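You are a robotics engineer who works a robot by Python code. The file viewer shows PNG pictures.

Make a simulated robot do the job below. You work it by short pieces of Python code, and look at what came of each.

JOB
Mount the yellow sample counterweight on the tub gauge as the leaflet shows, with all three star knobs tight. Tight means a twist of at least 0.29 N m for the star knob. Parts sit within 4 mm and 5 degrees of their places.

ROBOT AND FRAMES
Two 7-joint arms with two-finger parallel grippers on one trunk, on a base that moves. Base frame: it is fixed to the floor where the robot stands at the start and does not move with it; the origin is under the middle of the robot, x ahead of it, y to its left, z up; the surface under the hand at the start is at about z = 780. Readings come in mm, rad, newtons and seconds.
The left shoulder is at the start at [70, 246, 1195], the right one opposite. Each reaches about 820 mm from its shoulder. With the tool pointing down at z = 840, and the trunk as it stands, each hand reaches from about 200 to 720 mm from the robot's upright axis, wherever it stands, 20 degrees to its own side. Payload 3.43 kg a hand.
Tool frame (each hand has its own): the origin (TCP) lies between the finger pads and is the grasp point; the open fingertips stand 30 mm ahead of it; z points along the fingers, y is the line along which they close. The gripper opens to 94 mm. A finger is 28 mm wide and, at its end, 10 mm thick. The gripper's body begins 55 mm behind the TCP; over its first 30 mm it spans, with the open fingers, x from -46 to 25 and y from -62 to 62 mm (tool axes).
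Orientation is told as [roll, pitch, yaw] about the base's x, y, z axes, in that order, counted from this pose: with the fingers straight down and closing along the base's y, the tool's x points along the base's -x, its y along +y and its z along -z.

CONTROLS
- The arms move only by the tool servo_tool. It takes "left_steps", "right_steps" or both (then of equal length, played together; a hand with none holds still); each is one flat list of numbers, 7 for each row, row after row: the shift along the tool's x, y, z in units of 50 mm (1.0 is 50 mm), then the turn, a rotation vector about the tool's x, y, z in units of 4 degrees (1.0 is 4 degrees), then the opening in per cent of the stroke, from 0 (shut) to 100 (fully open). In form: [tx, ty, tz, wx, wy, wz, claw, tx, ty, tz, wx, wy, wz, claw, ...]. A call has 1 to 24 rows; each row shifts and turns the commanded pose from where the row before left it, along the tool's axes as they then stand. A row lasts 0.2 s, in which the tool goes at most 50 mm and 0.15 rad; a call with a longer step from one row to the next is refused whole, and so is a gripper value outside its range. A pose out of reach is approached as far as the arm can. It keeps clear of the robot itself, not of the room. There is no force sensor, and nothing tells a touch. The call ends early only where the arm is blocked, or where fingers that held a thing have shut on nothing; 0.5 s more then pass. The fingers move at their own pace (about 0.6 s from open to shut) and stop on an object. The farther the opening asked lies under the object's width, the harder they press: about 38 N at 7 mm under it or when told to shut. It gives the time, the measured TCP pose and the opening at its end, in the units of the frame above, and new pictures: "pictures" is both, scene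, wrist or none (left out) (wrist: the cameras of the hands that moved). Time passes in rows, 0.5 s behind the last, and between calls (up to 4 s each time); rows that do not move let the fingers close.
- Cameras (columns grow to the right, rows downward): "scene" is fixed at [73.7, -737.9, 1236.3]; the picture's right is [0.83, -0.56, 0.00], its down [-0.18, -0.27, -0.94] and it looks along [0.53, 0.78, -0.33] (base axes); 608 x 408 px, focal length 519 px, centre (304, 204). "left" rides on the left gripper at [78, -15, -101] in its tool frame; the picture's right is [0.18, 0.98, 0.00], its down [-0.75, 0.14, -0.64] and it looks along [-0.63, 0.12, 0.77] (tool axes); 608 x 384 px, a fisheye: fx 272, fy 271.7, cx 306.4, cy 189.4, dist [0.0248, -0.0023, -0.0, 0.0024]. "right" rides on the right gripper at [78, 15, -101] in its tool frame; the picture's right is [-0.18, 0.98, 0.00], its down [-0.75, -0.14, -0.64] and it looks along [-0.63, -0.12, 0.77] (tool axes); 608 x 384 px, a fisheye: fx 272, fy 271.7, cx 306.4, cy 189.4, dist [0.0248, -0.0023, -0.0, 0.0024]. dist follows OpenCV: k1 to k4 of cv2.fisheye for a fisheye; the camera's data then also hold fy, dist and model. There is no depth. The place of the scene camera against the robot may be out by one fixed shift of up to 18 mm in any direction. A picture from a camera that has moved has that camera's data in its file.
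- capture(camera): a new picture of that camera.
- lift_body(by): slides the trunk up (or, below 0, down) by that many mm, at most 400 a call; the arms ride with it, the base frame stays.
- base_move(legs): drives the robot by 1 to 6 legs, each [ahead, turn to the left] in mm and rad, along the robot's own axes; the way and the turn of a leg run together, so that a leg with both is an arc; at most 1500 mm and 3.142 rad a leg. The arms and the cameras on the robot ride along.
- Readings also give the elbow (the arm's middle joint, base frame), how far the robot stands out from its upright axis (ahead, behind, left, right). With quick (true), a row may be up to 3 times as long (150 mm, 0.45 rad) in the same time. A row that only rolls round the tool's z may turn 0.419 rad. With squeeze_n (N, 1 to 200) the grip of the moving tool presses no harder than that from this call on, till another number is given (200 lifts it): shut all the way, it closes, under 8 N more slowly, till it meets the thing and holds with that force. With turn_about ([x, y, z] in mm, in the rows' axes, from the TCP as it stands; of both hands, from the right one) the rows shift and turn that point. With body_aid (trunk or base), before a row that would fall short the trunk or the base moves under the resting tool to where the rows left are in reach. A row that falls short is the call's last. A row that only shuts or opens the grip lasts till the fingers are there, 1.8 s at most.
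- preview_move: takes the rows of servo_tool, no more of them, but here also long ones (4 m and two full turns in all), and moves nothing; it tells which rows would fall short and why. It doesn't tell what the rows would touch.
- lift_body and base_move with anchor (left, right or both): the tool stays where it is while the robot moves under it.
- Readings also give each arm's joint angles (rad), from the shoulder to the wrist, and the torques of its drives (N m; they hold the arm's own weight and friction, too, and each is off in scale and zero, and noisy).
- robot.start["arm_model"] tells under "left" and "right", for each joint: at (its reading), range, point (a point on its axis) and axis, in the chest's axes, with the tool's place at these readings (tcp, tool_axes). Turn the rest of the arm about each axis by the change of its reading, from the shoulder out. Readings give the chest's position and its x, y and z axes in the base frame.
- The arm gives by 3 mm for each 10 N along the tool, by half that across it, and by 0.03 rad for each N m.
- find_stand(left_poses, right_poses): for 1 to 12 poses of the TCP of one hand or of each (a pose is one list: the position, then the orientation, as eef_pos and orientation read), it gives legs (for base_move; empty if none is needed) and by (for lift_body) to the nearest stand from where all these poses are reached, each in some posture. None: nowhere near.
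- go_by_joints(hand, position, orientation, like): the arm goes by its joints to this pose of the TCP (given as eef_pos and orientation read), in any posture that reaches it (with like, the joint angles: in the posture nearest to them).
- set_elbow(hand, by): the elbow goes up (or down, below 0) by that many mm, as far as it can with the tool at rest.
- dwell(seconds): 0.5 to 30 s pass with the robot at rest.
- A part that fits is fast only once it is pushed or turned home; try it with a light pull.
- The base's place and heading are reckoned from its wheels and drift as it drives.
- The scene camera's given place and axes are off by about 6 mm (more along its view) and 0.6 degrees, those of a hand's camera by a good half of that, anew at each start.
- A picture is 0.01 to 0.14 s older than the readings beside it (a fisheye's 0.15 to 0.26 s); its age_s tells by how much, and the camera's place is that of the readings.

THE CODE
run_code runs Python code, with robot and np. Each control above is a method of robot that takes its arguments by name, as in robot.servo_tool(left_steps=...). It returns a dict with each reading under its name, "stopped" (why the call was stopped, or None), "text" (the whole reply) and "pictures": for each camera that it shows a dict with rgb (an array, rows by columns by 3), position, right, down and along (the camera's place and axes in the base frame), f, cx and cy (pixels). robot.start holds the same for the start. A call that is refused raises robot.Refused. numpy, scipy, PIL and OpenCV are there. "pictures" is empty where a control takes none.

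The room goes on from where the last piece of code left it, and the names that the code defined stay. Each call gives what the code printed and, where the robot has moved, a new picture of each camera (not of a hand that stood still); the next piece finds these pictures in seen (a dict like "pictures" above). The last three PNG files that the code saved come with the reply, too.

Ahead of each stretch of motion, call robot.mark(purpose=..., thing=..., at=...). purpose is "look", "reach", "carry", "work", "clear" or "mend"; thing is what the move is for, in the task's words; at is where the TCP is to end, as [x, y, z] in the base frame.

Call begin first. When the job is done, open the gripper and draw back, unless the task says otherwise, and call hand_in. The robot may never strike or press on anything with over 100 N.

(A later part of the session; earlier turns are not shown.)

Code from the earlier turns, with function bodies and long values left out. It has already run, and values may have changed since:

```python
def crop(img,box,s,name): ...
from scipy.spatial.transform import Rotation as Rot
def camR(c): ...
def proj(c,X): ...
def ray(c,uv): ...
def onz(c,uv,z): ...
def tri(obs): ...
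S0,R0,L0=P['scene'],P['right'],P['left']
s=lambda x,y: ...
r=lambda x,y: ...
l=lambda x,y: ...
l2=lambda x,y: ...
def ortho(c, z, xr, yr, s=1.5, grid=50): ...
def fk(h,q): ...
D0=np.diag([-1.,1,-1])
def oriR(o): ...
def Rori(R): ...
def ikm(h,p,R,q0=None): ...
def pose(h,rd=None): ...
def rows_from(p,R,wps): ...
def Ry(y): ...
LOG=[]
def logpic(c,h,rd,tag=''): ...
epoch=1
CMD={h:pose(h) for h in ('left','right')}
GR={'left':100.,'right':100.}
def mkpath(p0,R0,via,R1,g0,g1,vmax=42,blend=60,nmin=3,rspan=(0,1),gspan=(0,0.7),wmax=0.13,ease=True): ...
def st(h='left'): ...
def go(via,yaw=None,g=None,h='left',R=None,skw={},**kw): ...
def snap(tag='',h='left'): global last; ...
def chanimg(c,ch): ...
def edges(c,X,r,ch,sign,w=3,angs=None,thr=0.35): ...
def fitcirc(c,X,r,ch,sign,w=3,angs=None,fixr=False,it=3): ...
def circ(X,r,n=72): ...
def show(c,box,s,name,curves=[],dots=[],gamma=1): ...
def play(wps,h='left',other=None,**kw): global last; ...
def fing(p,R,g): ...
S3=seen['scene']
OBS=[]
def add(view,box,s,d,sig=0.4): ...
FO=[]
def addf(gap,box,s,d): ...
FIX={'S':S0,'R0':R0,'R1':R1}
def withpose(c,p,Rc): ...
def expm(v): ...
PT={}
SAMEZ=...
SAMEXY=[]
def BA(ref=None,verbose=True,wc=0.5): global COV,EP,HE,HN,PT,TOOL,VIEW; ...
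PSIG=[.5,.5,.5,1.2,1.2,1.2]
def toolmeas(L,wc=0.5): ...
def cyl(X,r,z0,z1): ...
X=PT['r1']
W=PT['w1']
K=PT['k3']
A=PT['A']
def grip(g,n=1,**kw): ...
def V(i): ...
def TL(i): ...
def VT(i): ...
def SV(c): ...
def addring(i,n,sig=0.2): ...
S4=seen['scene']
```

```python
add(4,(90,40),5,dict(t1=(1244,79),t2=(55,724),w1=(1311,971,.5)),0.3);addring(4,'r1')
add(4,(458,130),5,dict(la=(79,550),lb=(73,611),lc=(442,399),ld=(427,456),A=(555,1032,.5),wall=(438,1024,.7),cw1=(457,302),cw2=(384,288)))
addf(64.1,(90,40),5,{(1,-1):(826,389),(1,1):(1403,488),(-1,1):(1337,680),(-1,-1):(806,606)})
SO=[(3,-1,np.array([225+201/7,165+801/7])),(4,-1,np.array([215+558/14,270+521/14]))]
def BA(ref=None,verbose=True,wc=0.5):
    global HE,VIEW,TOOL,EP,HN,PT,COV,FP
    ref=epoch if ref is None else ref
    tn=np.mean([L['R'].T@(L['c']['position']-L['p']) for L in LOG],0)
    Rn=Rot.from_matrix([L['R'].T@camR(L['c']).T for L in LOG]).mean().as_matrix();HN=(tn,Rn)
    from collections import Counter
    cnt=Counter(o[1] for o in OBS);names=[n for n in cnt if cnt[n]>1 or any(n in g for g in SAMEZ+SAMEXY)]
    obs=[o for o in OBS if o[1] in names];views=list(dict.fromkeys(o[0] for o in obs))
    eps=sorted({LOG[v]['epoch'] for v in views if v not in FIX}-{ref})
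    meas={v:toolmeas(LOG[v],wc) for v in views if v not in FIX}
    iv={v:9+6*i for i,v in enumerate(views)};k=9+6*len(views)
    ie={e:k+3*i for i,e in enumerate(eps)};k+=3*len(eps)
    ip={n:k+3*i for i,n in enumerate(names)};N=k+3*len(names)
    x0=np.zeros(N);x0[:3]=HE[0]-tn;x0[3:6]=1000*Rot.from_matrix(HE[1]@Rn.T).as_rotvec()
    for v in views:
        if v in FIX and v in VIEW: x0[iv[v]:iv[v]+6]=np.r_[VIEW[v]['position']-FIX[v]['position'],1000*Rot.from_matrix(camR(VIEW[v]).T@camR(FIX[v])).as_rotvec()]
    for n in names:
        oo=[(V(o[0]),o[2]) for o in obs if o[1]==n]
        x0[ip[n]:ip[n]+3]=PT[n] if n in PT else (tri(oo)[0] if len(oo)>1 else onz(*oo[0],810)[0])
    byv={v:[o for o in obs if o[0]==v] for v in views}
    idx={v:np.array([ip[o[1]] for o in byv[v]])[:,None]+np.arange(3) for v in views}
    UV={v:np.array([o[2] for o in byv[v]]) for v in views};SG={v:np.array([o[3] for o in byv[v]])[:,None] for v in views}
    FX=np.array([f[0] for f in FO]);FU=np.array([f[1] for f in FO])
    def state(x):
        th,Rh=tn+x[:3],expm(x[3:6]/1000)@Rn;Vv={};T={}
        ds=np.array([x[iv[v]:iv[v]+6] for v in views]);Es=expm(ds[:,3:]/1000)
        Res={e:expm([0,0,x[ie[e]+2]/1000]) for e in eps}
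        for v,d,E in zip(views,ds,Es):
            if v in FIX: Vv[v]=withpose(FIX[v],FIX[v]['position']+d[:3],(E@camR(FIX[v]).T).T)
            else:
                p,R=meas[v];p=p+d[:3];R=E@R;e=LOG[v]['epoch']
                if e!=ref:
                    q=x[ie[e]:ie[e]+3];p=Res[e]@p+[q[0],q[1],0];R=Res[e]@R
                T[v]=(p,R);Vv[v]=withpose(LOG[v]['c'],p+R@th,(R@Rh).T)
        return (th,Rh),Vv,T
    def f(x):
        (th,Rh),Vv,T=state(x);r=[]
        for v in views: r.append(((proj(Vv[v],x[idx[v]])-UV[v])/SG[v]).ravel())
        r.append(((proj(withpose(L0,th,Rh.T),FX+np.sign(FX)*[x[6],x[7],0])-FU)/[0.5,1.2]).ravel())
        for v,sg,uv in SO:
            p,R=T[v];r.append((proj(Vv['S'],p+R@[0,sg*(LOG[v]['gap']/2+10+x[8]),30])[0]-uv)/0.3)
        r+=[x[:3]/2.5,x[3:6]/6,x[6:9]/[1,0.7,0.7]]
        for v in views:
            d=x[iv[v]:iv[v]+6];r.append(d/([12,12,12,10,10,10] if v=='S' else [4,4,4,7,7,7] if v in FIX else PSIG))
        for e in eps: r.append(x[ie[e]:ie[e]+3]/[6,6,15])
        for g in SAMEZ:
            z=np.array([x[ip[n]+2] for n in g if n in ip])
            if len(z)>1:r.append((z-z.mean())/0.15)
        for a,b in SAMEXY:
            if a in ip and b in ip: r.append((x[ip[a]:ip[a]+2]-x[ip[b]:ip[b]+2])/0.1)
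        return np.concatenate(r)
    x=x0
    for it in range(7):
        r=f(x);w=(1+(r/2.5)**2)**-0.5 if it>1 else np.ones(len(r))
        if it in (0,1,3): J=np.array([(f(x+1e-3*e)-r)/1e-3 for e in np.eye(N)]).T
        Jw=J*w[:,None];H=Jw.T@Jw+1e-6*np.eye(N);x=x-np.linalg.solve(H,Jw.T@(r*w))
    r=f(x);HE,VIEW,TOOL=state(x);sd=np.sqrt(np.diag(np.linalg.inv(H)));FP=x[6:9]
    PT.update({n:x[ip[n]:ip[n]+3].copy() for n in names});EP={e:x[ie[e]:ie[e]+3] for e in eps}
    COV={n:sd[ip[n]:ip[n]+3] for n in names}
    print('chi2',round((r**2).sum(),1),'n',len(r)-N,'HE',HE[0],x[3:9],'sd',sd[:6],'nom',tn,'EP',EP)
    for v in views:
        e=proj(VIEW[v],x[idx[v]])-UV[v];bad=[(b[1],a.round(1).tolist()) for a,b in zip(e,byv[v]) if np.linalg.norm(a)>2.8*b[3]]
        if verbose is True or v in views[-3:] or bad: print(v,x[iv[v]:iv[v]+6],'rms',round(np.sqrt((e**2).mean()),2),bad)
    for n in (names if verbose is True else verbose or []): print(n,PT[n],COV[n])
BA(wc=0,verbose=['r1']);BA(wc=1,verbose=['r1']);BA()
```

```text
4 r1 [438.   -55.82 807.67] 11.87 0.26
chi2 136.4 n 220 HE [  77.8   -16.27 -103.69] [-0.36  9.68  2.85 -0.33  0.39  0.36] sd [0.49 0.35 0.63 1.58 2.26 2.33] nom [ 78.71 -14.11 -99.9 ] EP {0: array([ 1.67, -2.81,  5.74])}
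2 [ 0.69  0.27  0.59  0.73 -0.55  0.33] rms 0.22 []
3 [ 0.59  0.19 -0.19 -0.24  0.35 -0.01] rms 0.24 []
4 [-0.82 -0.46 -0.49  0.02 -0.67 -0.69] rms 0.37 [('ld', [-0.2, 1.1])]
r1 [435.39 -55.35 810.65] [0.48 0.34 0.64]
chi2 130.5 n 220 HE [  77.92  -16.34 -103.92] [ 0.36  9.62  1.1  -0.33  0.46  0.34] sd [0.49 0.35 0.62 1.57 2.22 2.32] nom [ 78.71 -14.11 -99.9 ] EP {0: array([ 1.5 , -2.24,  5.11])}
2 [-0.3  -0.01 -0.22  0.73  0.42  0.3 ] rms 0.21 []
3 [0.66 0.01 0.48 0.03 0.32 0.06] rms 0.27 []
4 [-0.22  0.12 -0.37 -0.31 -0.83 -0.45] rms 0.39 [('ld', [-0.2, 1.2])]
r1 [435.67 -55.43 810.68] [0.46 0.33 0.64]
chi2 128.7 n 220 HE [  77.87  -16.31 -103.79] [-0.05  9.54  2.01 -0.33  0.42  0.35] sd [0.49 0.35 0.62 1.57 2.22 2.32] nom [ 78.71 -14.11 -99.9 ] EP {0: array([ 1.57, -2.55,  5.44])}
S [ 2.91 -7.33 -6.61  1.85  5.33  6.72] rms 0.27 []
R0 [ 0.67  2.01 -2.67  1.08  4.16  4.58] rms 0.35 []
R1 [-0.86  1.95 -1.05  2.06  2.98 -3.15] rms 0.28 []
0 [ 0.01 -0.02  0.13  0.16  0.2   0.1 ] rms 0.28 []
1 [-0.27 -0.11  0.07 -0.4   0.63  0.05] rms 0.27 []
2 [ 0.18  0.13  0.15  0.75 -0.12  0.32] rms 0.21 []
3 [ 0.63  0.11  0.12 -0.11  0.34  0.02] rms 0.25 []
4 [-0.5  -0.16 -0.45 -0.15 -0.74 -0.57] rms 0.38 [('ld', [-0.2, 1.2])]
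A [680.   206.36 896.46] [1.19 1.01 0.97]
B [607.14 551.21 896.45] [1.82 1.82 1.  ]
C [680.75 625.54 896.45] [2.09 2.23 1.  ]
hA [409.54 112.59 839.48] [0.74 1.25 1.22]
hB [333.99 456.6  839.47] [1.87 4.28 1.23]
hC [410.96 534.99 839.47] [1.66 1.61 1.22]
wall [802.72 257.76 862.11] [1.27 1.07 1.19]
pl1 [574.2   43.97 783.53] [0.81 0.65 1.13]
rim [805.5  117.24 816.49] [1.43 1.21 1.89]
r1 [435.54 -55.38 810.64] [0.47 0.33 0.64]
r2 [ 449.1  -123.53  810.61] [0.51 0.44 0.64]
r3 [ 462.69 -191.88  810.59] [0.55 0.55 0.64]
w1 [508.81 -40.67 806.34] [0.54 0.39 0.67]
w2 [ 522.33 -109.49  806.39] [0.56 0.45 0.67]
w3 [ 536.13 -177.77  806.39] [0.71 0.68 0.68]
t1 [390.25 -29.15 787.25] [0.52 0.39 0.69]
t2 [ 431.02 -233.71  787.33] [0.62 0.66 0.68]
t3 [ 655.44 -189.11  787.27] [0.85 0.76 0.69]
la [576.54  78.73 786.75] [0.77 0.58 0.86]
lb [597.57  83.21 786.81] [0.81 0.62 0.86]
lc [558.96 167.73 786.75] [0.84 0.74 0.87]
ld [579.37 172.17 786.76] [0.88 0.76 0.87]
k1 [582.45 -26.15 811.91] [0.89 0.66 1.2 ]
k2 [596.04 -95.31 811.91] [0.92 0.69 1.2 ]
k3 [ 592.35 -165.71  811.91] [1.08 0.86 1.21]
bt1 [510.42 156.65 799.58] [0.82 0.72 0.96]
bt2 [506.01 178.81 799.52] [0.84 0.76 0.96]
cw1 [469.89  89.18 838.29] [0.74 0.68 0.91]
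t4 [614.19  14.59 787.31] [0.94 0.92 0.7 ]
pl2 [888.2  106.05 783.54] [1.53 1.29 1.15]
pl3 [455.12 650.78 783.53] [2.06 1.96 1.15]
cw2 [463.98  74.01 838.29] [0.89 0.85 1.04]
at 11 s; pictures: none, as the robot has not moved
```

```python
def chk(via,yaw,g=None,**kw):
    w=mkpath(*CMD['left'],via,Ry(yaw),GR['left'],GR['left'] if g is None else g,**kw)
    s=max(1,int(np.ceil(len(w)/24)));ww=w[::-1][::s][::-1]
    t=robot.preview_move(left_steps=rows_from(*CMD['left'],ww))['text'];print(len(w),t)
    assert 'every row' in t
def heldring(i,z):
    X,r_,E,e=fitcirc(VT(i),[0,0,z],11.5,'R',1,w=3);print('held',i,X,round(r_,2),round(e,2));return X
zt=PT['r1'][2]-TOOL[4][0][2];print(zt)
heldring(4,zt);heldring(5,zt)
via=[[436,-55,900],[590,60,975],[650,330,980],[650,530,975]]
chk(via,0.4,vmax=45)
robot.mark(purpose='carry',thing='red ring',at=[681,625,852])
go(via,0.4,vmax=45,rspan=(0.1,1))
snap('toward C')
heldring(6,zt)
```

```text
-20.133559770703755
held 4 [ -0.24   0.31 -20.13] 11.36 0.17
held 5 [  0.08   0.08 -20.13] 11.4 0.29
19 every row is in reach
t 15.9 pos [649.4 530.4 976.3] ori [-0.002, -0.001, 0.402] err [-0.6  0.4  1.3] rerr mrad [-1.45 -1.7   2.  ] gap 40.1 
  q [2.719, 0.689, -1.061, 1.557, 0.354, -0.934, -0.199] tau [6.26, -14.07, -0.02, -6.51, 0.27, -0.05, 0.19]
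pic 6 toward C
held 6 [  0.01   0.13 -20.13] 12.81 0.16
at 16 s; pictures: scene, left
```

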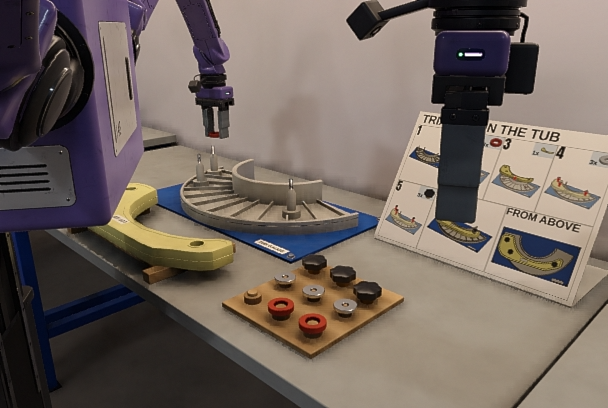

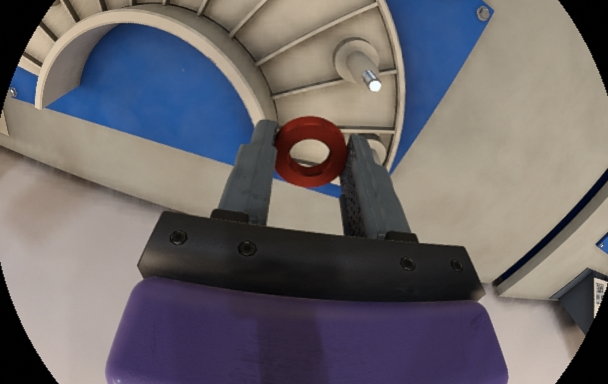

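```python
S6=seen['scene']
def studm(X): return cyl(X,22,806,819)+cyl(X,10.5,819,866)+cyl(X,4,878,X[2])
show(V(6),(310,0,510,130),7,'a.png',curves=[[PT['B']],[PT['pl3']]])
show(V(6),(0,0,280,140),5,'b.png',curves=[[PT['wall']]])
go([[676,608,962],[681,625,943]],vmax=35)
snap('C hover')
show(V(7),(200,0,440,200),6,'c.png',curves=[[PT['B']],[PT['C']]])
```

```text
t 17.5 pos [681.2 624.8 942. ] ori [-0.004, -0.001, 0.402] err [ 0.2 -0.2 -1. ] rerr mrad [-3.29 -2.48  2.  ] gap 40.1 
  q [2.529, 1.052, -0.916, 0.972, 0.36, -1.194, -0.141] tau [6.25, -16.13, 0.33, -7.26, 0.07, 0.07, 0.09]
pic 7 C hover
at 18 s; pictures: scene, left, a.png, b.png, c.png
```

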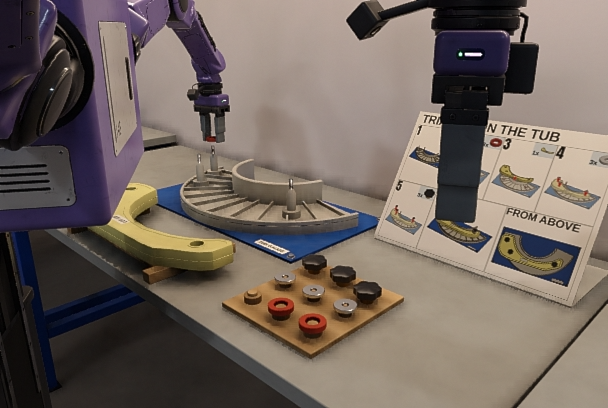

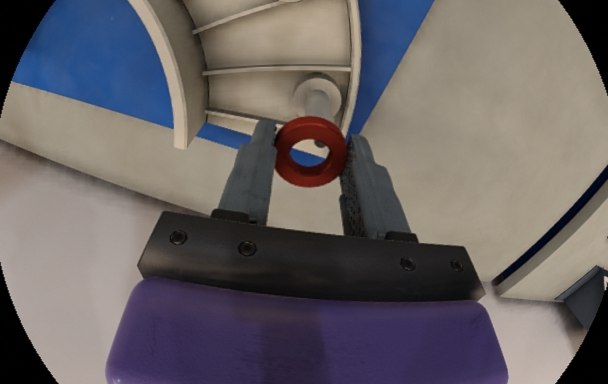

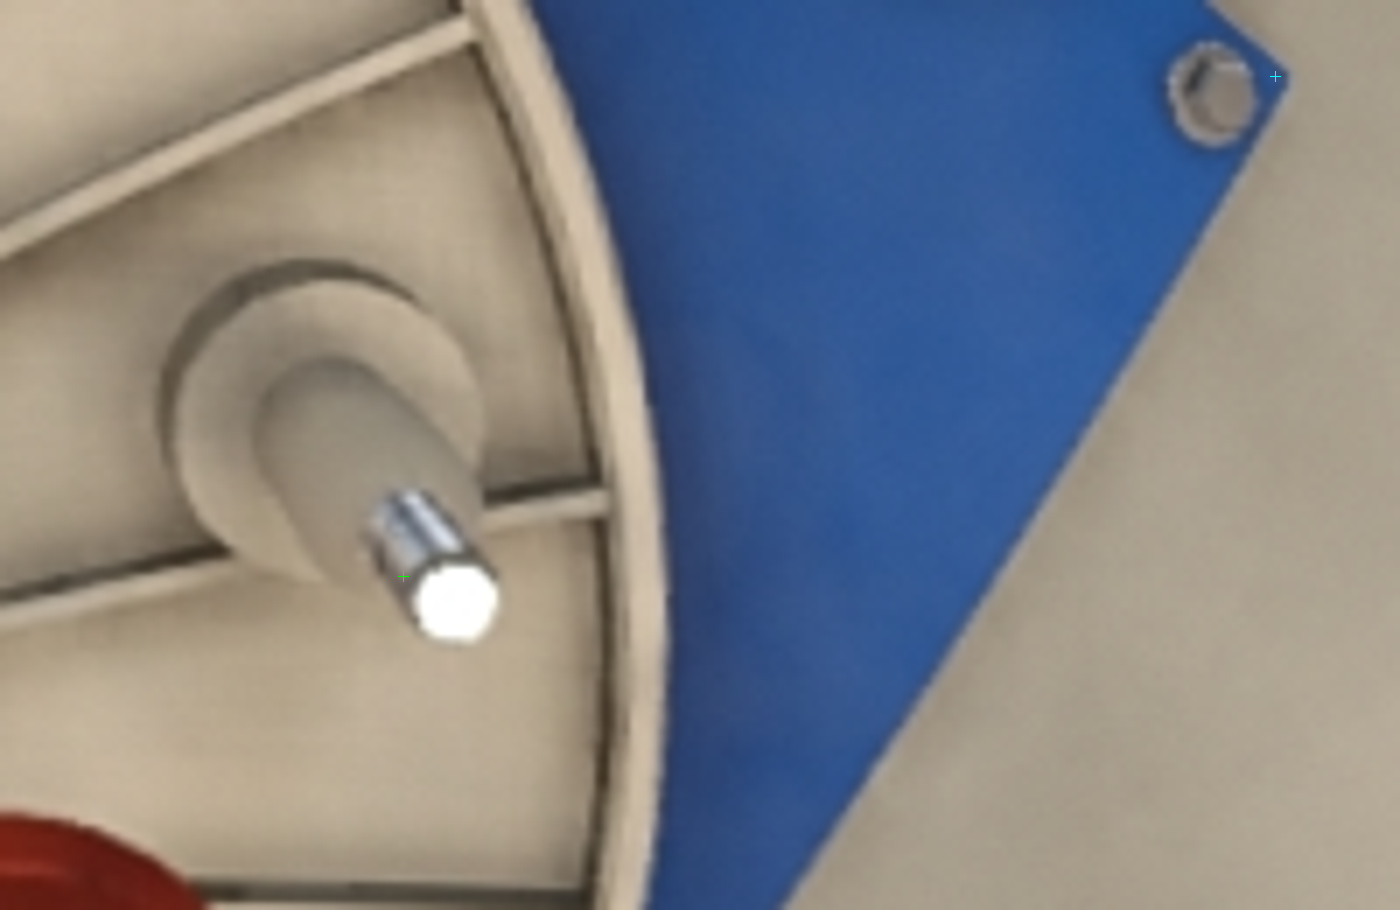

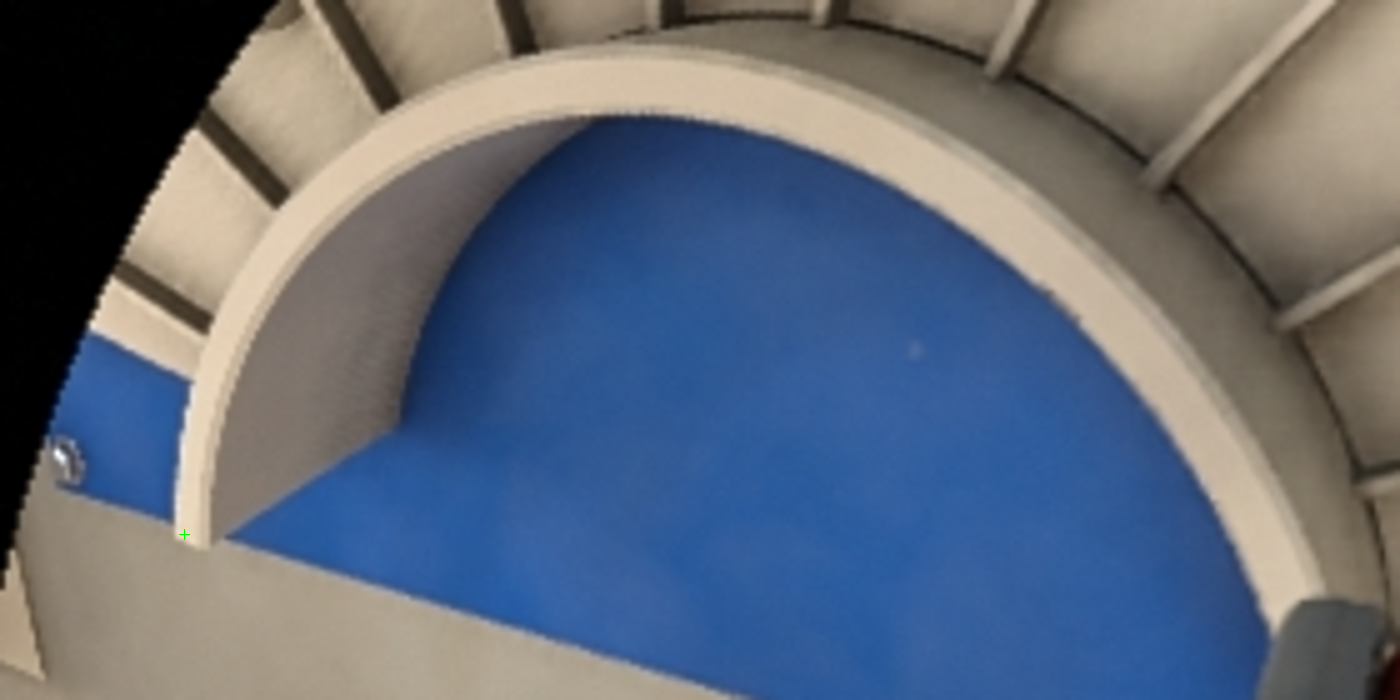

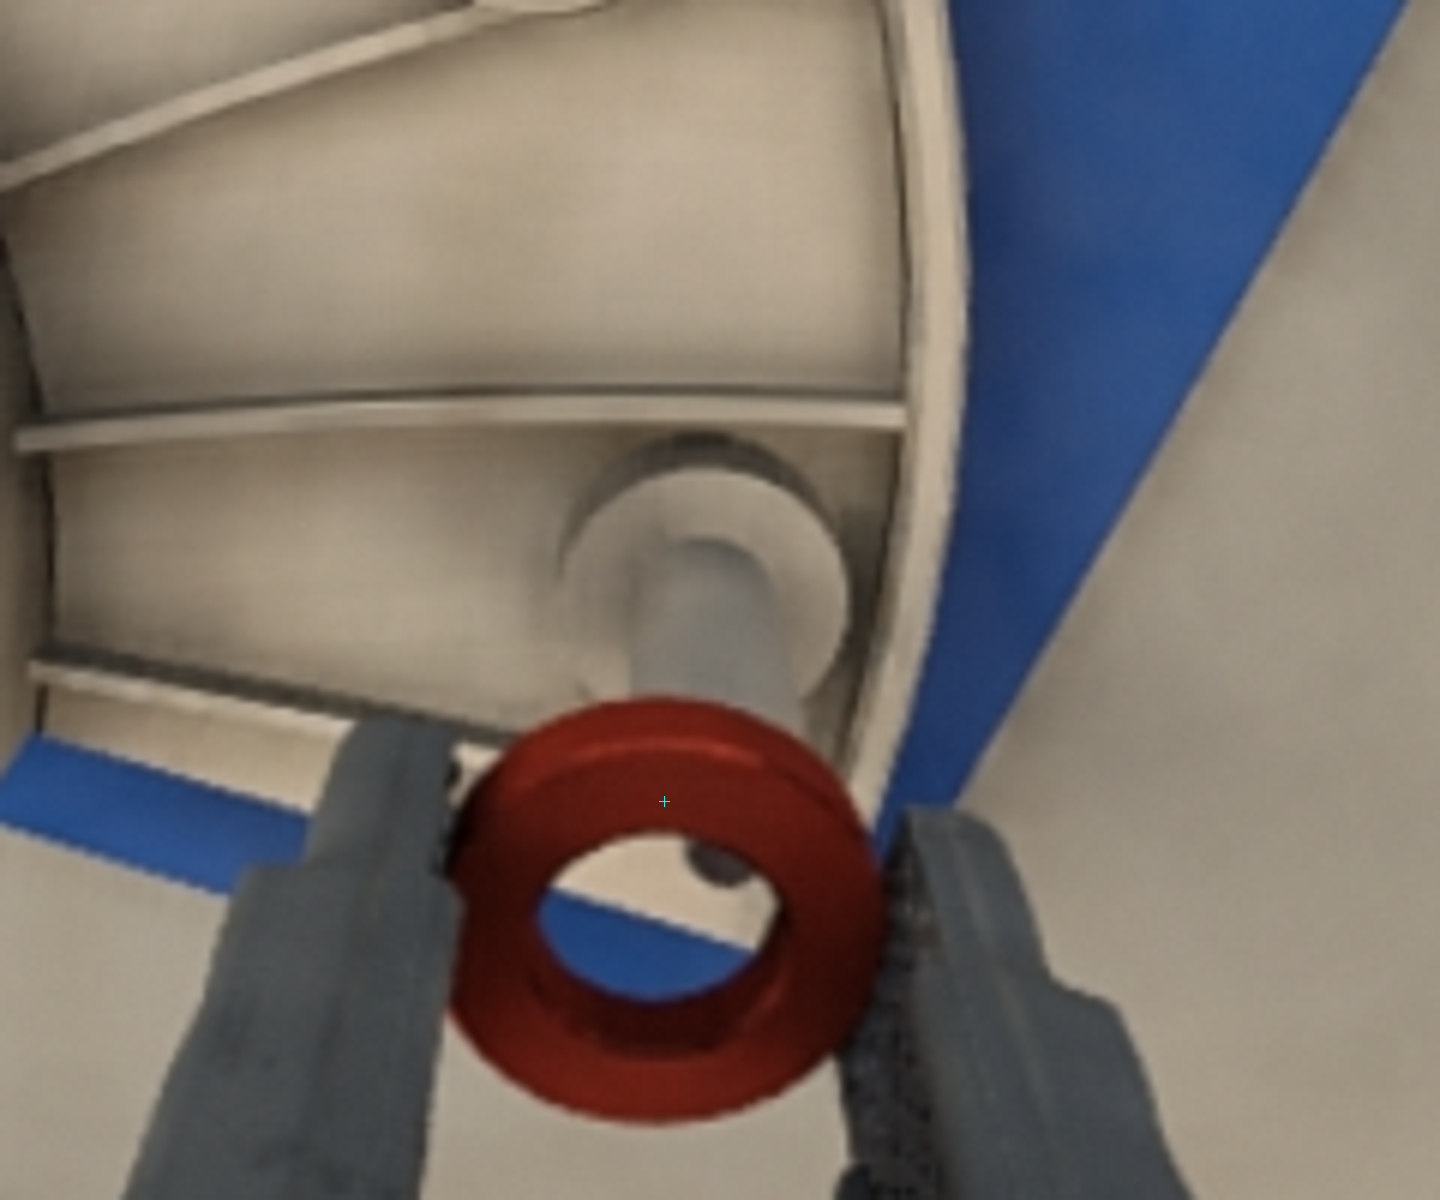

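```python
S7=seen['scene']
add(6,(310,0),7,dict(B=(455,602,.2),pl3=(1292,77,.5),bB=(330,429),o8=(473,27),o9=(607,501)),0.35)
add(6,(0,0),5,dict(wall=(193,545),i8=(1152,182),i9=(1281,322),i10=(1362,490),i7=(992,76),i6=(822,26)),0.5)
add(7,(200,0),6,dict(C=(724,852),bC=(704,597,.6),i10=(16,440),o10=(907,414)),0.35)
add(0,(170,0),4,dict(i3=(560,549),i4=(637,518),i5=(725,506),i6=(810,513),i7=(880,536),i8=(935,571),i9=(977,620),o8=(1140,397),o9=(1196,503),o10=(1215,610),o3=(393,315),o4=(552,243),o5=(729,217)),0.6)
add(2,(358,0),5,dict(i3=(933,861),i4=(1014,793),i5=(1091,746),o3=(802,633),o4=(970,483),o5=(1127,394)),0.5)
SAMEZ+= [['i%d'%i for i in range(12)]+['o%d'%i for i in range(12)],['bA','bB','bC']]
SAMEXY+=[['A','bA'],['B','bB'],['C','bC']]
SAMEZ.remove(['pl1','pl2','pl3'])
BA()
show(SV(S7),(180,90,260,190),12,'a.png',curves=fing(*TOOL[7],40)+studm(PT['C'])+studm(PT['B']),gamma=.8)
show(V(7),(130,0,400,200),5,'b.png',curves=studm(PT['C']))
show(V(0),(400,90,500,200),10,'c.png',curves=studm(PT['C'])+studm(PT['B']))
```

```text
chi2 7373.7 n 257 HE [  78.16  -16.38 -104.12] [ 0.1   9.33  1.6  -0.3   0.53  0.34] sd [0.45 0.25 0.57 1.2  1.95 1.35] nom [ 78.26 -13.95 -99.97] EP {0: array([ 1.43, -2.3 ,  6.31])}
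S [ 2.05 -9.18 -5.9   2.06  5.42  7.3 ] rms 0.3 []
R0 [ 0.01  2.02 -2.01  0.85  4.1   5.18] rms 0.35 []
R1 [-1.77  1.56 -0.54  2.17  1.82 -2.5 ] rms 0.28 []
0 [ 0.01 -0.02  0.47  0.47  0.19  0.1 ] rms 4.21 [('B', [1.7, 0.4]), ('i6', [-20.4, -0.8]), ('i7', [-17.4, -5.1]), ('i8', [-12.8, -7.7]), ('i9', [-8.8, -10.7])]
1 [-0.04  0.    0.22 -0.01  0.2  -0.16] rms 0.35 []
2 [0.16 0.21 0.24 0.8  0.13 0.56] rms 0.21 []
3 [ 0.5   0.17 -0.01 -0.19  0.59  0.1 ] rms 0.26 []
4 [-0.64 -0.12 -0.68 -0.25 -0.51 -0.48] rms 0.37 [('ld', [-0.2, 1.2])]
6 [ 0.21 -0.07 -0.48  0.17 -0.43 -0.17] rms 6.58 [('i10', [0.9, 30.8])]
7 [-0.23 -6.7   0.16 -0.43 -0.05  0.03] rms 0.16 []
A [679.98 207.18 896.32] [0.95 0.84 0.87]
B [605.94 556.75 896.29] [0.57 0.62 0.89]
C [681.8  627.38 896.3 ] [0.69 1.06 0.9 ]
hA [408.84 112.74 839.6 ] [0.61 1.22 1.19]
hB [332.94 457.5  839.6 ] [1.42 4.22 1.21]
hC [409.85 535.86 839.6 ] [0.85 1.35 1.2 ]
wall [804.04 259.4  861.22] [0.82 0.69 0.91]
pl1 [574.    44.33 783.21] [0.73 0.58 1.12]
rim [805.54 117.61 816.69] [1.32 1.12 1.94]
r1 [435.08 -55.3  810.46] [0.44 0.32 0.63]
r2 [ 448.7  -123.61  810.44] [0.5  0.43 0.63]
r3 [ 462.37 -192.11  810.42] [0.52 0.53 0.63]
w1 [508.5  -40.53 806.14] [0.51 0.36 0.66]
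w2 [ 522.1  -109.5   806.19] [0.55 0.42 0.66]
w3 [ 536.   -177.91  806.19] [0.69 0.65 0.66]
t1 [389.68 -29.04 787.02] [0.47 0.36 0.68]
t2 [ 430.65 -234.08  787.11] [0.56 0.62 0.67]
t3 [ 655.55 -189.21  787.03] [0.8  0.64 0.68]
la [576.27  79.13 786.53] [0.64 0.49 0.78]
lb [597.34  83.63 786.59] [0.67 0.51 0.78]
lc [558.58 168.26 786.53] [0.61 0.62 0.78]
ld [579.02 172.72 786.54] [0.65 0.63 0.78]
k1 [582.3  -25.94 811.69] [0.86 0.6  1.18]
k2 [595.97 -95.24 811.7 ] [0.91 0.62 1.18]
k3 [ 592.32 -165.79  811.69] [1.07 0.81 1.19]
bt1 [509.94 157.12 799.43] [0.59 0.61 0.87]
bt2 [505.5  179.31 799.37] [0.59 0.65 0.87]
cw1 [469.4   89.55 838.17] [0.63 0.64 0.88]
t4 [614.06  14.93 787.08] [0.88 0.85 0.69]
pl2 [887.49 106.05 785.23] [2.42 1.41 3.71]
pl3 [453.56 651.74 784.61] [1.1  1.87 2.68]
cw2 [463.49  74.35 838.17] [0.82 0.83 1.02]
bB [605.92 556.75 819.37] [0.58 0.62 1.66]
o8 [549.93 538.39 818.11] [0.67 0.65 1.03]
o9 [589.8  595.05 818.11] [0.71 0.78 1.03]
i8 [649.57 443.51 818.12] [0.79 0.7  1.03]
i9 [661.61 478.65 818.12] [0.83 0.7  1.03]
i10 [713.83 528.17 818.1 ] [0.8  0.89 1.03]
i7 [645.41 405.78 818.12] [0.78 0.75 1.03]
i6 [650.83 368.85 818.12] [0.77 0.83 1.03]
bC [681.8  627.39 819.38] [0.69 1.06 1.66]
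o10 [642.66 635.48 818.12] [0.67 1.07 1.03]
i3 [685.51 300.08 818.11] [1.1  1.04 1.03]
i4 [663.28 330.64 818.12] [1.04 1.07 1.03]
i5 [649.82 366.78 818.12] [1.03 1.12 1.03]
o3 [590.77 213.75 818.12] [0.84 0.84 1.02]
o4 [550.3  270.13 818.1 ] [0.8  0.9  1.02]
o5 [525.39 334.8  818.1 ] [0.81 0.99 1.03]
at 18 s; pictures: a.png, b.png, c.png
```

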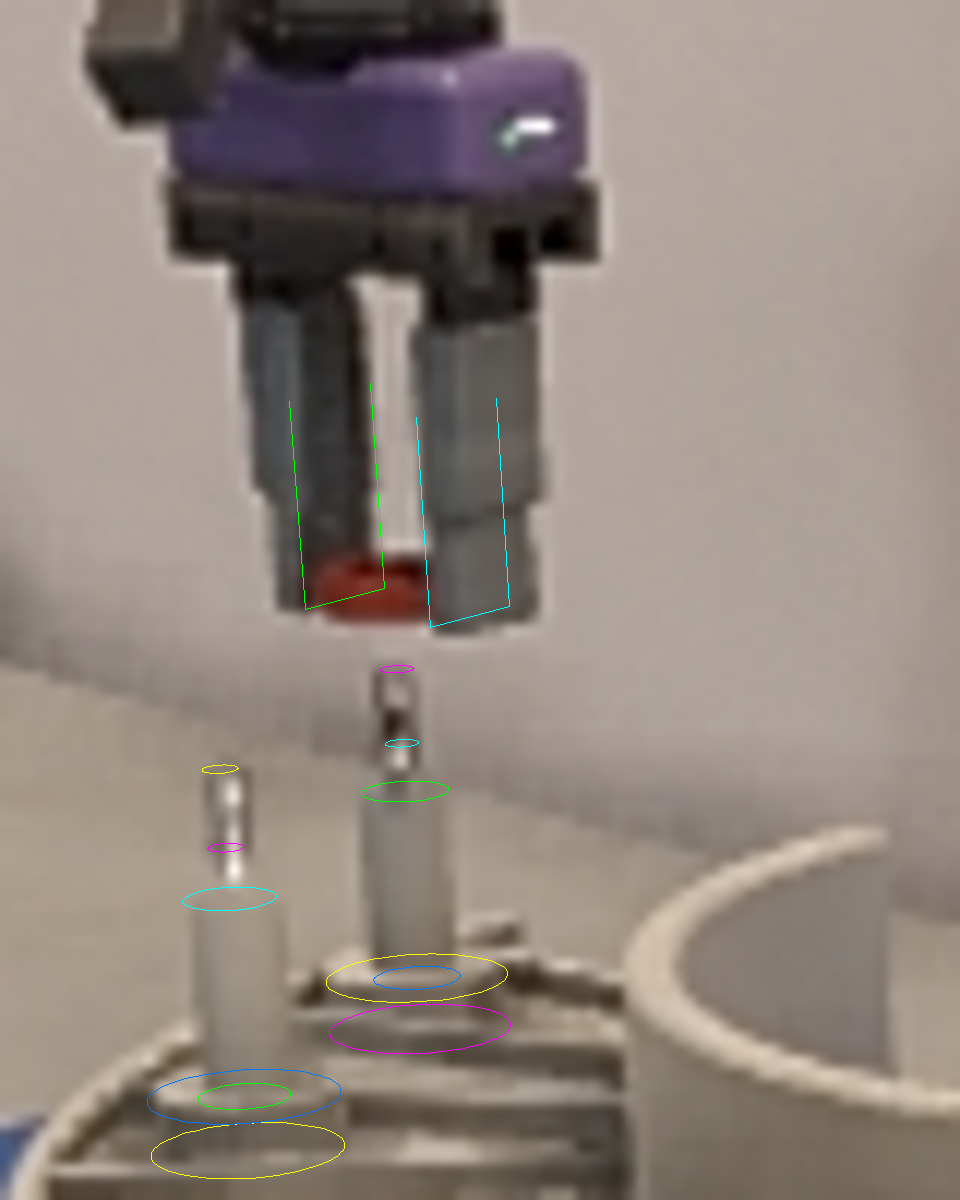

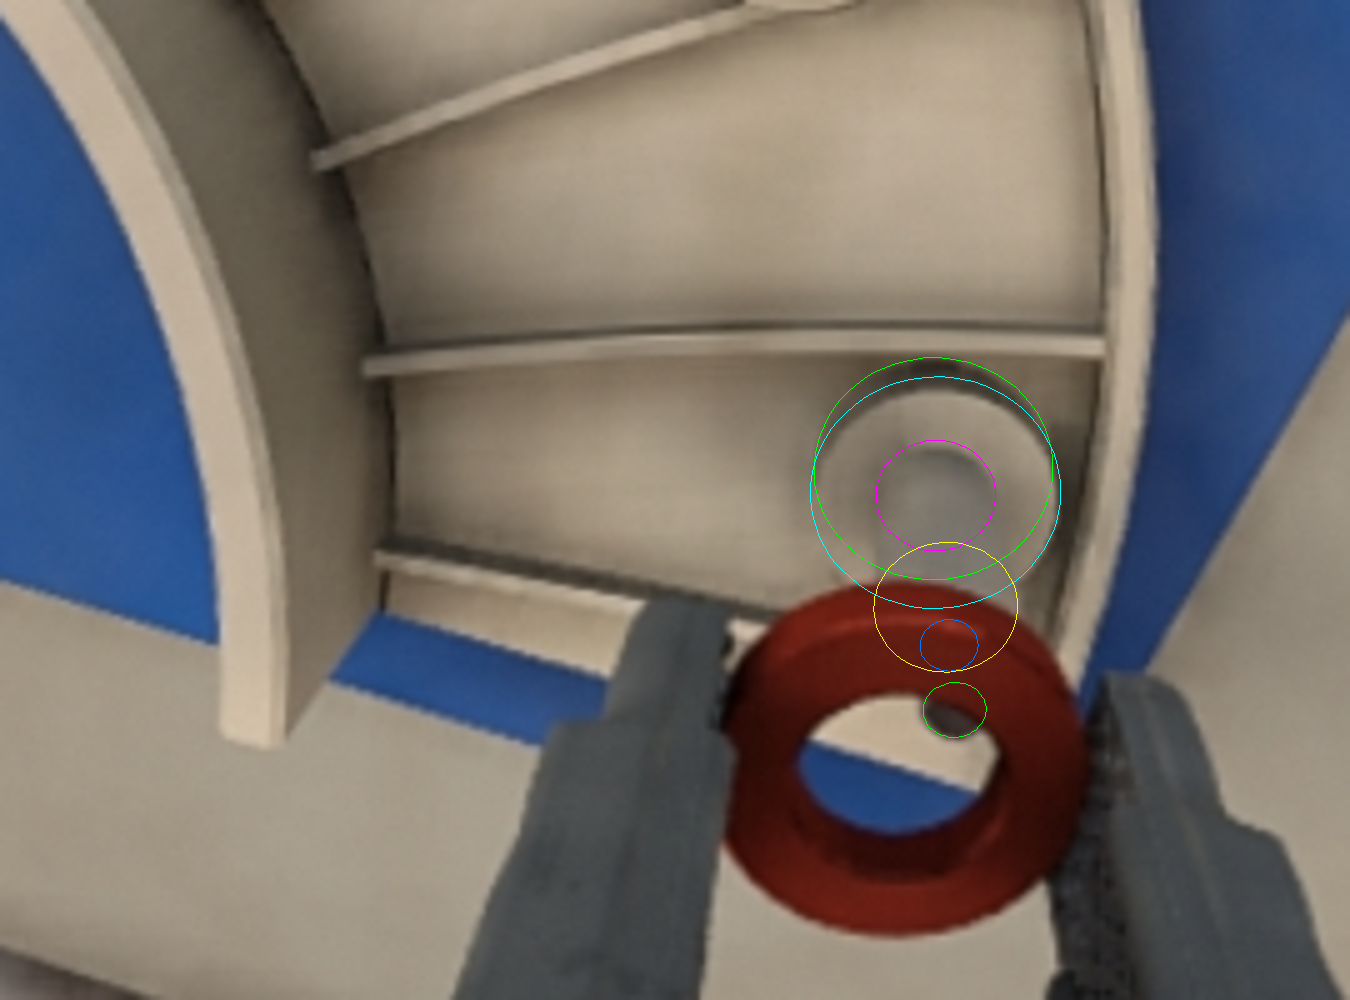

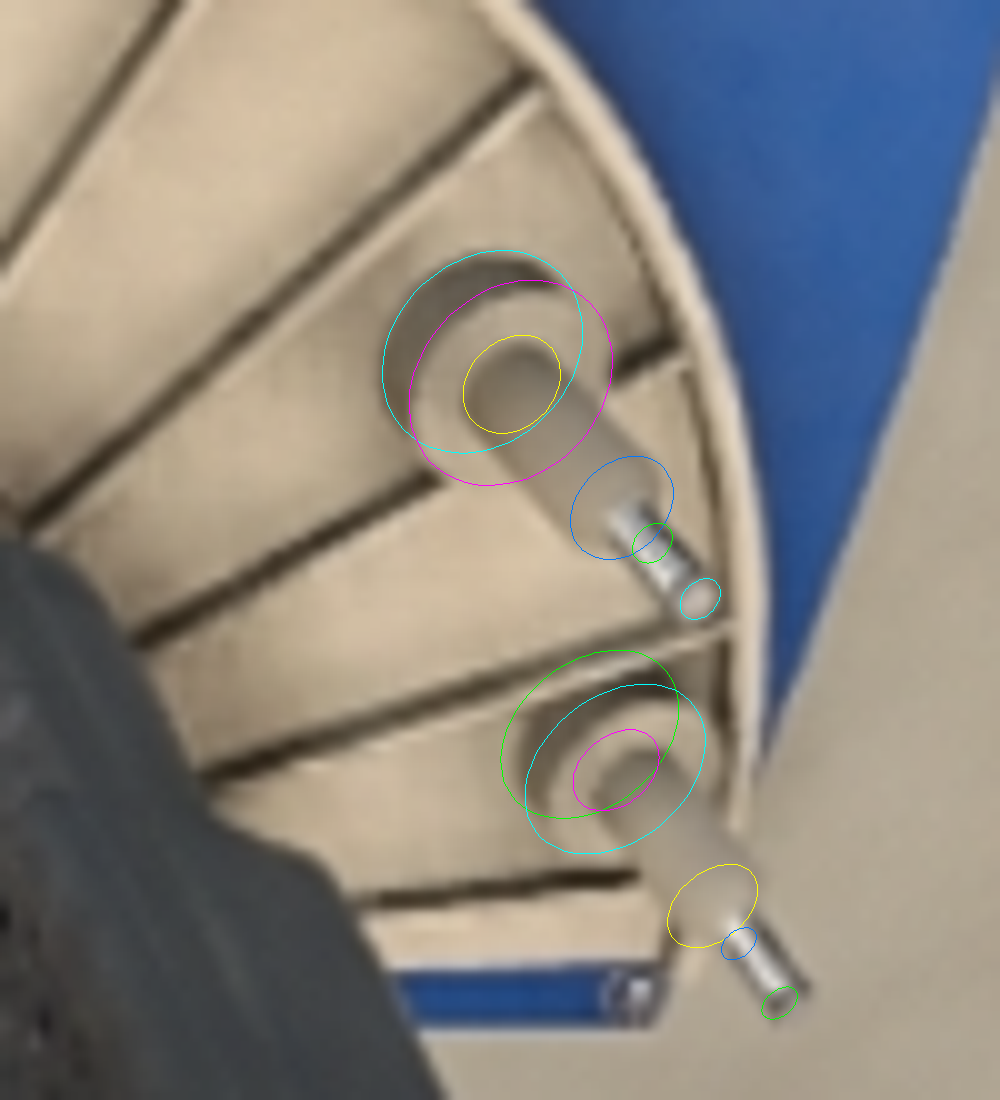

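```python
OBS[:]=[o for o in OBS if not(o[0]==6 and o[1][0]=='i')]
add(6,(0,0),5,dict(i7=(1152,182),i8=(1281,322),i9=(1362,490),i6=(992,76),i5=(822,26)),0.5)
add(7,(130,0),5,dict(i9=(312,163),i10=(363,367)),0.35)
add(0,(400,90),10,dict(B=(690,600),C=(790,1000),o8=(545,90),o9=(690,360),o10=(735,628),bB=(510,385,.6),bC=(626,779,.6)),0.4)
add('S',(180,90),12,dict(B=(227,771),C=(394,669)),0.3)
for n in ['i6','i7','i8','i9','i10','C','bC']: PT.pop(n,None)
BA()
```

```text
chi2 174.4 n 263 HE [  78.73  -16.56 -104.44] [-0.76  7.31  1.63 -0.24  0.66  0.37] sd [0.44 0.24 0.57 1.13 1.85 1.21] nom [ 78.26 -13.95 -99.97] EP {0: array([ 1.06, -2.42,  7.7 ])}
S [  1.69 -12.18  -5.71   2.77   4.49   8.97] rms 0.27 []
R0 [-0.63  1.85 -1.2   0.83  3.2   5.73] rms 0.35 []
R1 [-1.92  1.02  0.43  2.3   1.41 -2.04] rms 0.28 []
0 [ 0.01 -0.02  1.25  0.55 -0.34  0.11] rms 0.39 [('i9', [-0.1, 1.8])]
1 [-0.01  0.07  0.28  0.12  0.11  0.07] rms 0.35 []
2 [0.12 0.28 0.23 0.48 0.39 0.97] rms 0.21 []
3 [ 0.49  0.2  -0.27 -0.35  0.78  0.38] rms 0.27 []
4 [-0.56 -0.11 -1.08 -0.42 -0.41 -0.27] rms 0.37 [('ld', [-0.2, 1.1])]
6 [ 0.18  0.05 -0.08  0.46 -0.13 -0.89] rms 0.15 []
7 [-0.23 -0.61 -0.14 -0.29  0.16 -0.35] rms 0.15 []
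A [680.18 207.88 896.73] [0.91 0.79 0.85]
hA [408.53 112.98 839.62] [0.59 1.2  1.17]
hB [331.76 459.11 839.62] [1.38 4.23 1.19]
hC [408.91 537.42 839.62] [0.78 1.27 1.18]
wall [804.04 259.9  862.09] [0.77 0.62 0.89]
pl1 [574.36  44.66 783.05] [0.73 0.57 1.12]
rim [805.93 117.83 817.29] [1.31 1.1  1.93]
r1 [435.07 -55.29 810.17] [0.44 0.32 0.64]
r2 [ 448.78 -123.78  810.14] [0.5  0.43 0.64]
r3 [ 462.52 -192.52  810.13] [0.52 0.52 0.64]
w1 [508.7  -40.45 805.97] [0.51 0.36 0.66]
w2 [ 522.39 -109.62  806.01] [0.54 0.42 0.66]
w3 [ 536.42 -178.18  806.  ] [0.69 0.65 0.67]
t1 [389.54 -28.97 786.71] [0.46 0.36 0.69]
t2 [ 430.74 -234.62  786.78] [0.55 0.61 0.68]
t3 [ 656.36 -189.46  786.74] [0.79 0.63 0.69]
la [576.62  79.53 786.46] [0.63 0.47 0.77]
lb [597.76  84.06 786.52] [0.66 0.49 0.77]
lc [558.81 168.86 786.46] [0.59 0.59 0.77]
ld [579.3  173.36 786.47] [0.63 0.6  0.77]
k1 [582.74 -25.79 811.54] [0.86 0.6  1.19]
k2 [596.5  -95.28 811.54] [0.91 0.62 1.19]
k3 [ 592.84 -166.03  811.54] [1.07 0.81 1.2 ]
bt1 [510.02 157.66 799.29] [0.57 0.59 0.86]
bt2 [505.55 179.89 799.23] [0.57 0.62 0.86]
cw1 [469.33  89.93 838.08] [0.62 0.65 0.89]
t4 [614.71  15.18 786.77] [0.88 0.85 0.7 ]
pl2 [888.16 106.32 785.71] [2.4  1.38 3.69]
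pl3 [453.16 652.6  785.13] [0.99 1.67 2.43]
cw2 [463.4   74.69 838.07] [0.82 0.83 1.03]
B [605.79 557.01 896.72] [0.52 0.53 0.86]
bB [605.78 557.   820.41] [0.52 0.54 1.39]
o8 [549.61 538.96 817.5 ] [0.6  0.56 0.91]
o9 [589.82 596.08 817.51] [0.64 0.66 0.91]
C [681.58 633.19 896.68] [0.64 0.63 0.87]
bC [681.58 633.2  820.42] [0.65 0.63 1.39]
o10 [642.73 641.69 817.5 ] [0.64 0.66 0.91]
i3 [686.47 301.57 817.51] [1.05 0.96 0.91]
i4 [664.08 332.22 817.51] [1.   0.99 0.91]
i5 [650.63 368.44 817.51] [0.67 0.65 0.9 ]
i6 [645.26 405.73 817.51] [0.7  0.65 0.91]
i7 [649.49 443.37 817.5 ] [0.71 0.62 0.91]
i8 [661.66 478.47 817.49] [0.75 0.63 0.91]
i9 [684.56 510.23 817.49] [0.64 0.53 0.9 ]
o3 [591.26 214.72 817.51] [0.81 0.79 0.9 ]
o4 [550.55 271.22 817.49] [0.77 0.83 0.9 ]
o5 [525.48 336.09 817.49] [0.77 0.91 0.91]
i10 [713.91 534.33 817.5 ] [0.75 0.61 0.91]
at 18 s; pictures: none, as the robot has not moved
```

```python
print(TOOL[7][0])
go([[681.6,633.6,935],[681.6,633.6,915]],vmax=15,blend=5)
i=snap('C tip in ring');print(TL(i)[0])
show(V(i),(190,40,390,200),7,'a.png',curves=studm(PT['C']),gamma=.7)
```

```text
[681.41 624.54 942.74]
t 18.8 pos [682.3 633.8 914.7] ori [-0.004, -0.001, 0.402] err [ 0.7  0.2 -0.3] rerr mrad [-3.29 -2.48  2.  ] gap 40.1 
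  q [2.424, 1.14, -0.805, 0.878, 0.33, -1.189, -0.14] tau [5.34, -15.03, 1.08, -7.44, 0.19, -0.05, 0.14]
pic 8 C tip in ring
[682.49 634.43 914.69]
at 19 s; pictures: scene, left, a.png
```

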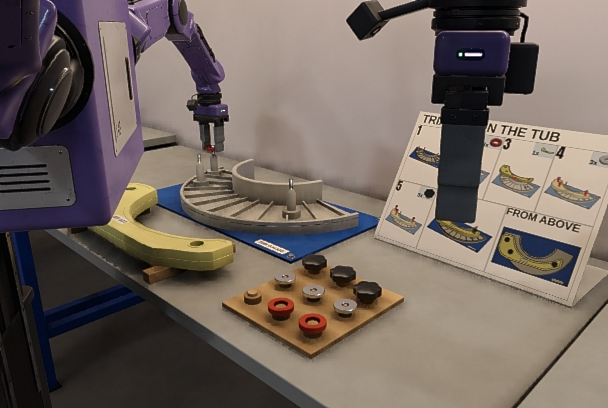

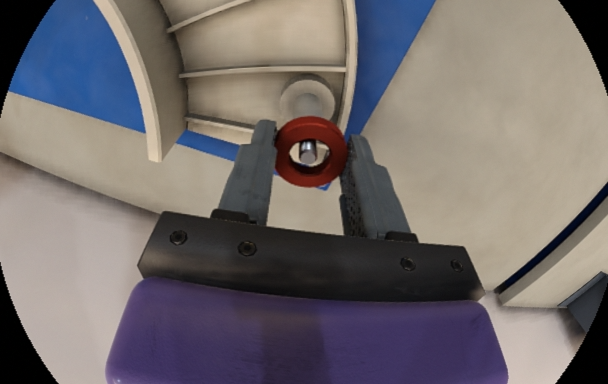

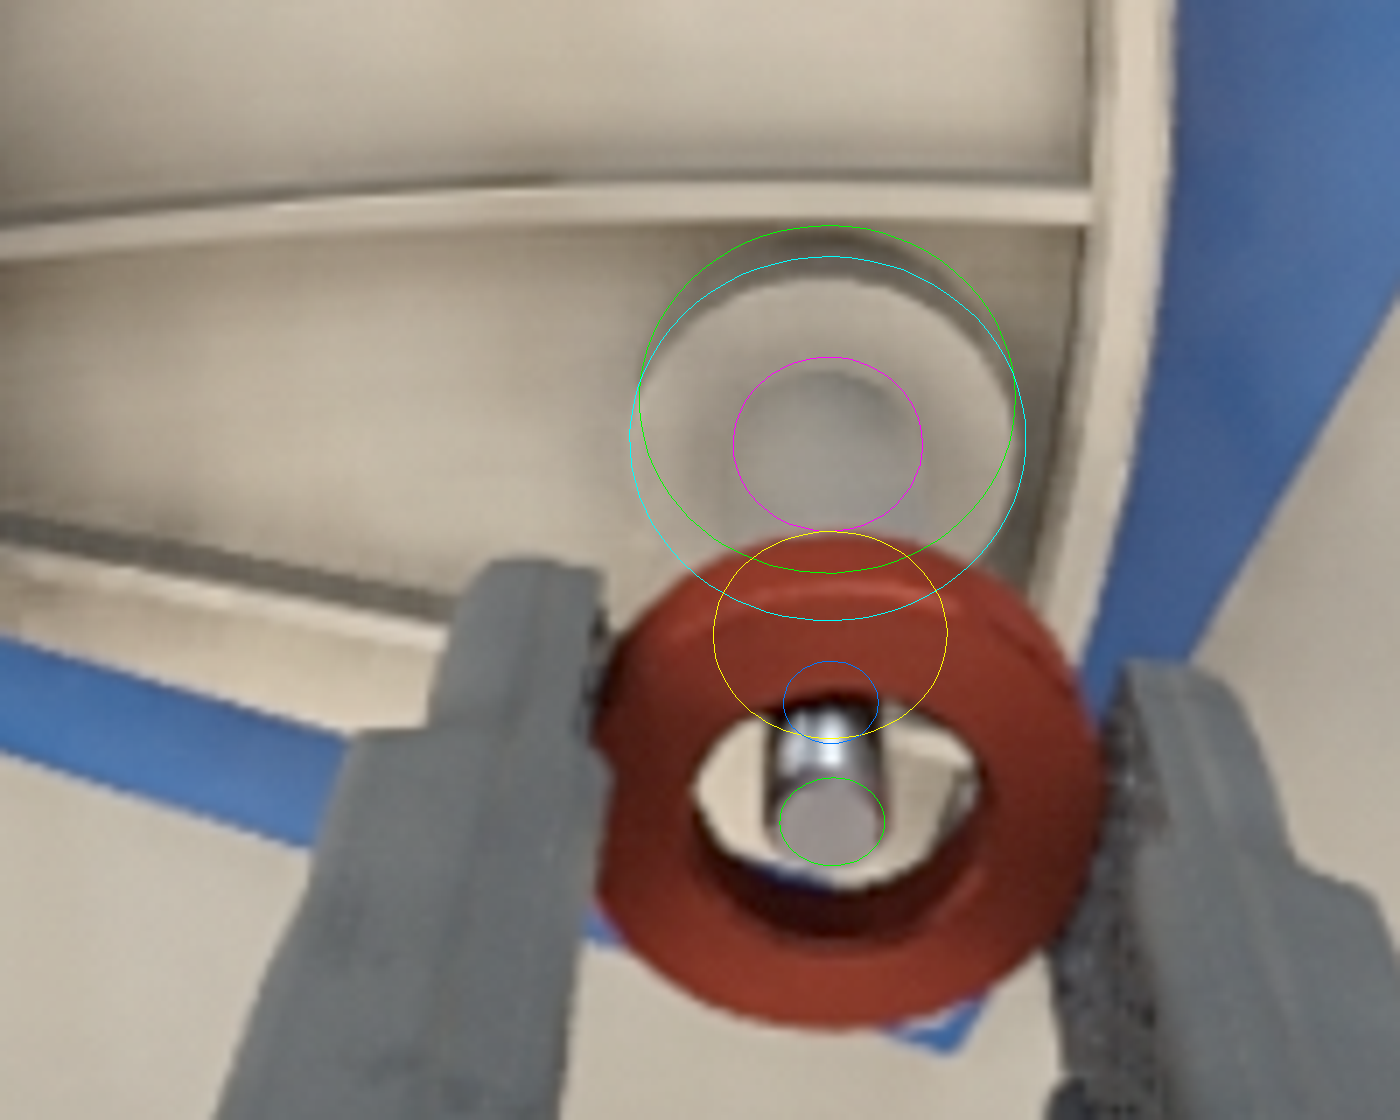

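```python
add(8,(190,40),7,dict(C=(827,823,.2),o10=(1090,208),bC=(825,452,.6)),0.35)
BA(verbose=['C','bC'])
print(TOOL[8][0],TOOL[8][0]-CMD['left'][0])
zt=PT['r1'][2]-TOOL[4][0][2];hr=heldring(5,zt)
def intool(i,v): # point given in the VT frame -> world
    p,R=TL(i);return p+R@D0@np.array(v)
d=PT['C']-intool(8,hr);print('d',d)
tg=CMD['left'][0]+[d[0],d[1],0]
go([[tg[0],tg[1],905],[tg[0],tg[1],852.5]],vmax=12,blend=3)
i=snap('C ring down');print(TL(i)[0])
show(V(i),(190,40,410,250),6,'a.png',curves=studm(PT['C'])[-1:],gamma=.7)
```

```text
chi2 175.8 n 269 HE [  78.74  -16.55 -104.41] [-0.52  7.31  1.94 -0.24  0.66  0.38] sd [0.43 0.23 0.56 1.11 1.82 1.18] nom [ 78.17 -13.87 -99.95] EP {0: array([ 1.11, -2.39,  7.65])}
0 [ 0.01 -0.02  1.2   0.54 -0.34  0.11] rms 0.39 [('i9', [-0.1, 1.8])]
4 [-0.56 -0.1  -1.07 -0.41 -0.41 -0.27] rms 0.37 [('ld', [-0.2, 1.1])]
6 [ 0.25 -0.02 -0.1   0.42 -0.18 -0.88] rms 0.15 []
7 [-0.09 -0.75 -0.18 -0.43  0.01 -0.3 ] rms 0.16 []
8 [-0.2   0.13  0.04  0.14  0.18 -0.08] rms 0.11 []
C [681.69 633.01 896.63] [0.56 0.5  0.86]
bC [681.69 633.02 820.46] [0.57 0.51 1.34]
[682.27 634.49 914.74] [ 0.67  0.89 -0.26]
held 5 [ -0.05   0.04 -19.93] 11.46 0.32
d [-0.56 -1.46  1.83]
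t 20.8 pos [680.9 631.6 857.4] ori [0.0, -0.003, 0.402] err [-0.14 -0.54  4.9 ] rerr mrad [ 1.17 -2.76  2.  ] gap 40.1 
  q [2.11, 1.255, -0.464, 0.768, 0.244, -1.127, -0.134] tau [4.97, -8.94, 1.01, -5.86, 0.32, 0.08, 0.19]
pic 9 C ring down
[681.4  632.21 856.94]
at 21 s; pictures: scene, left, a.png
```

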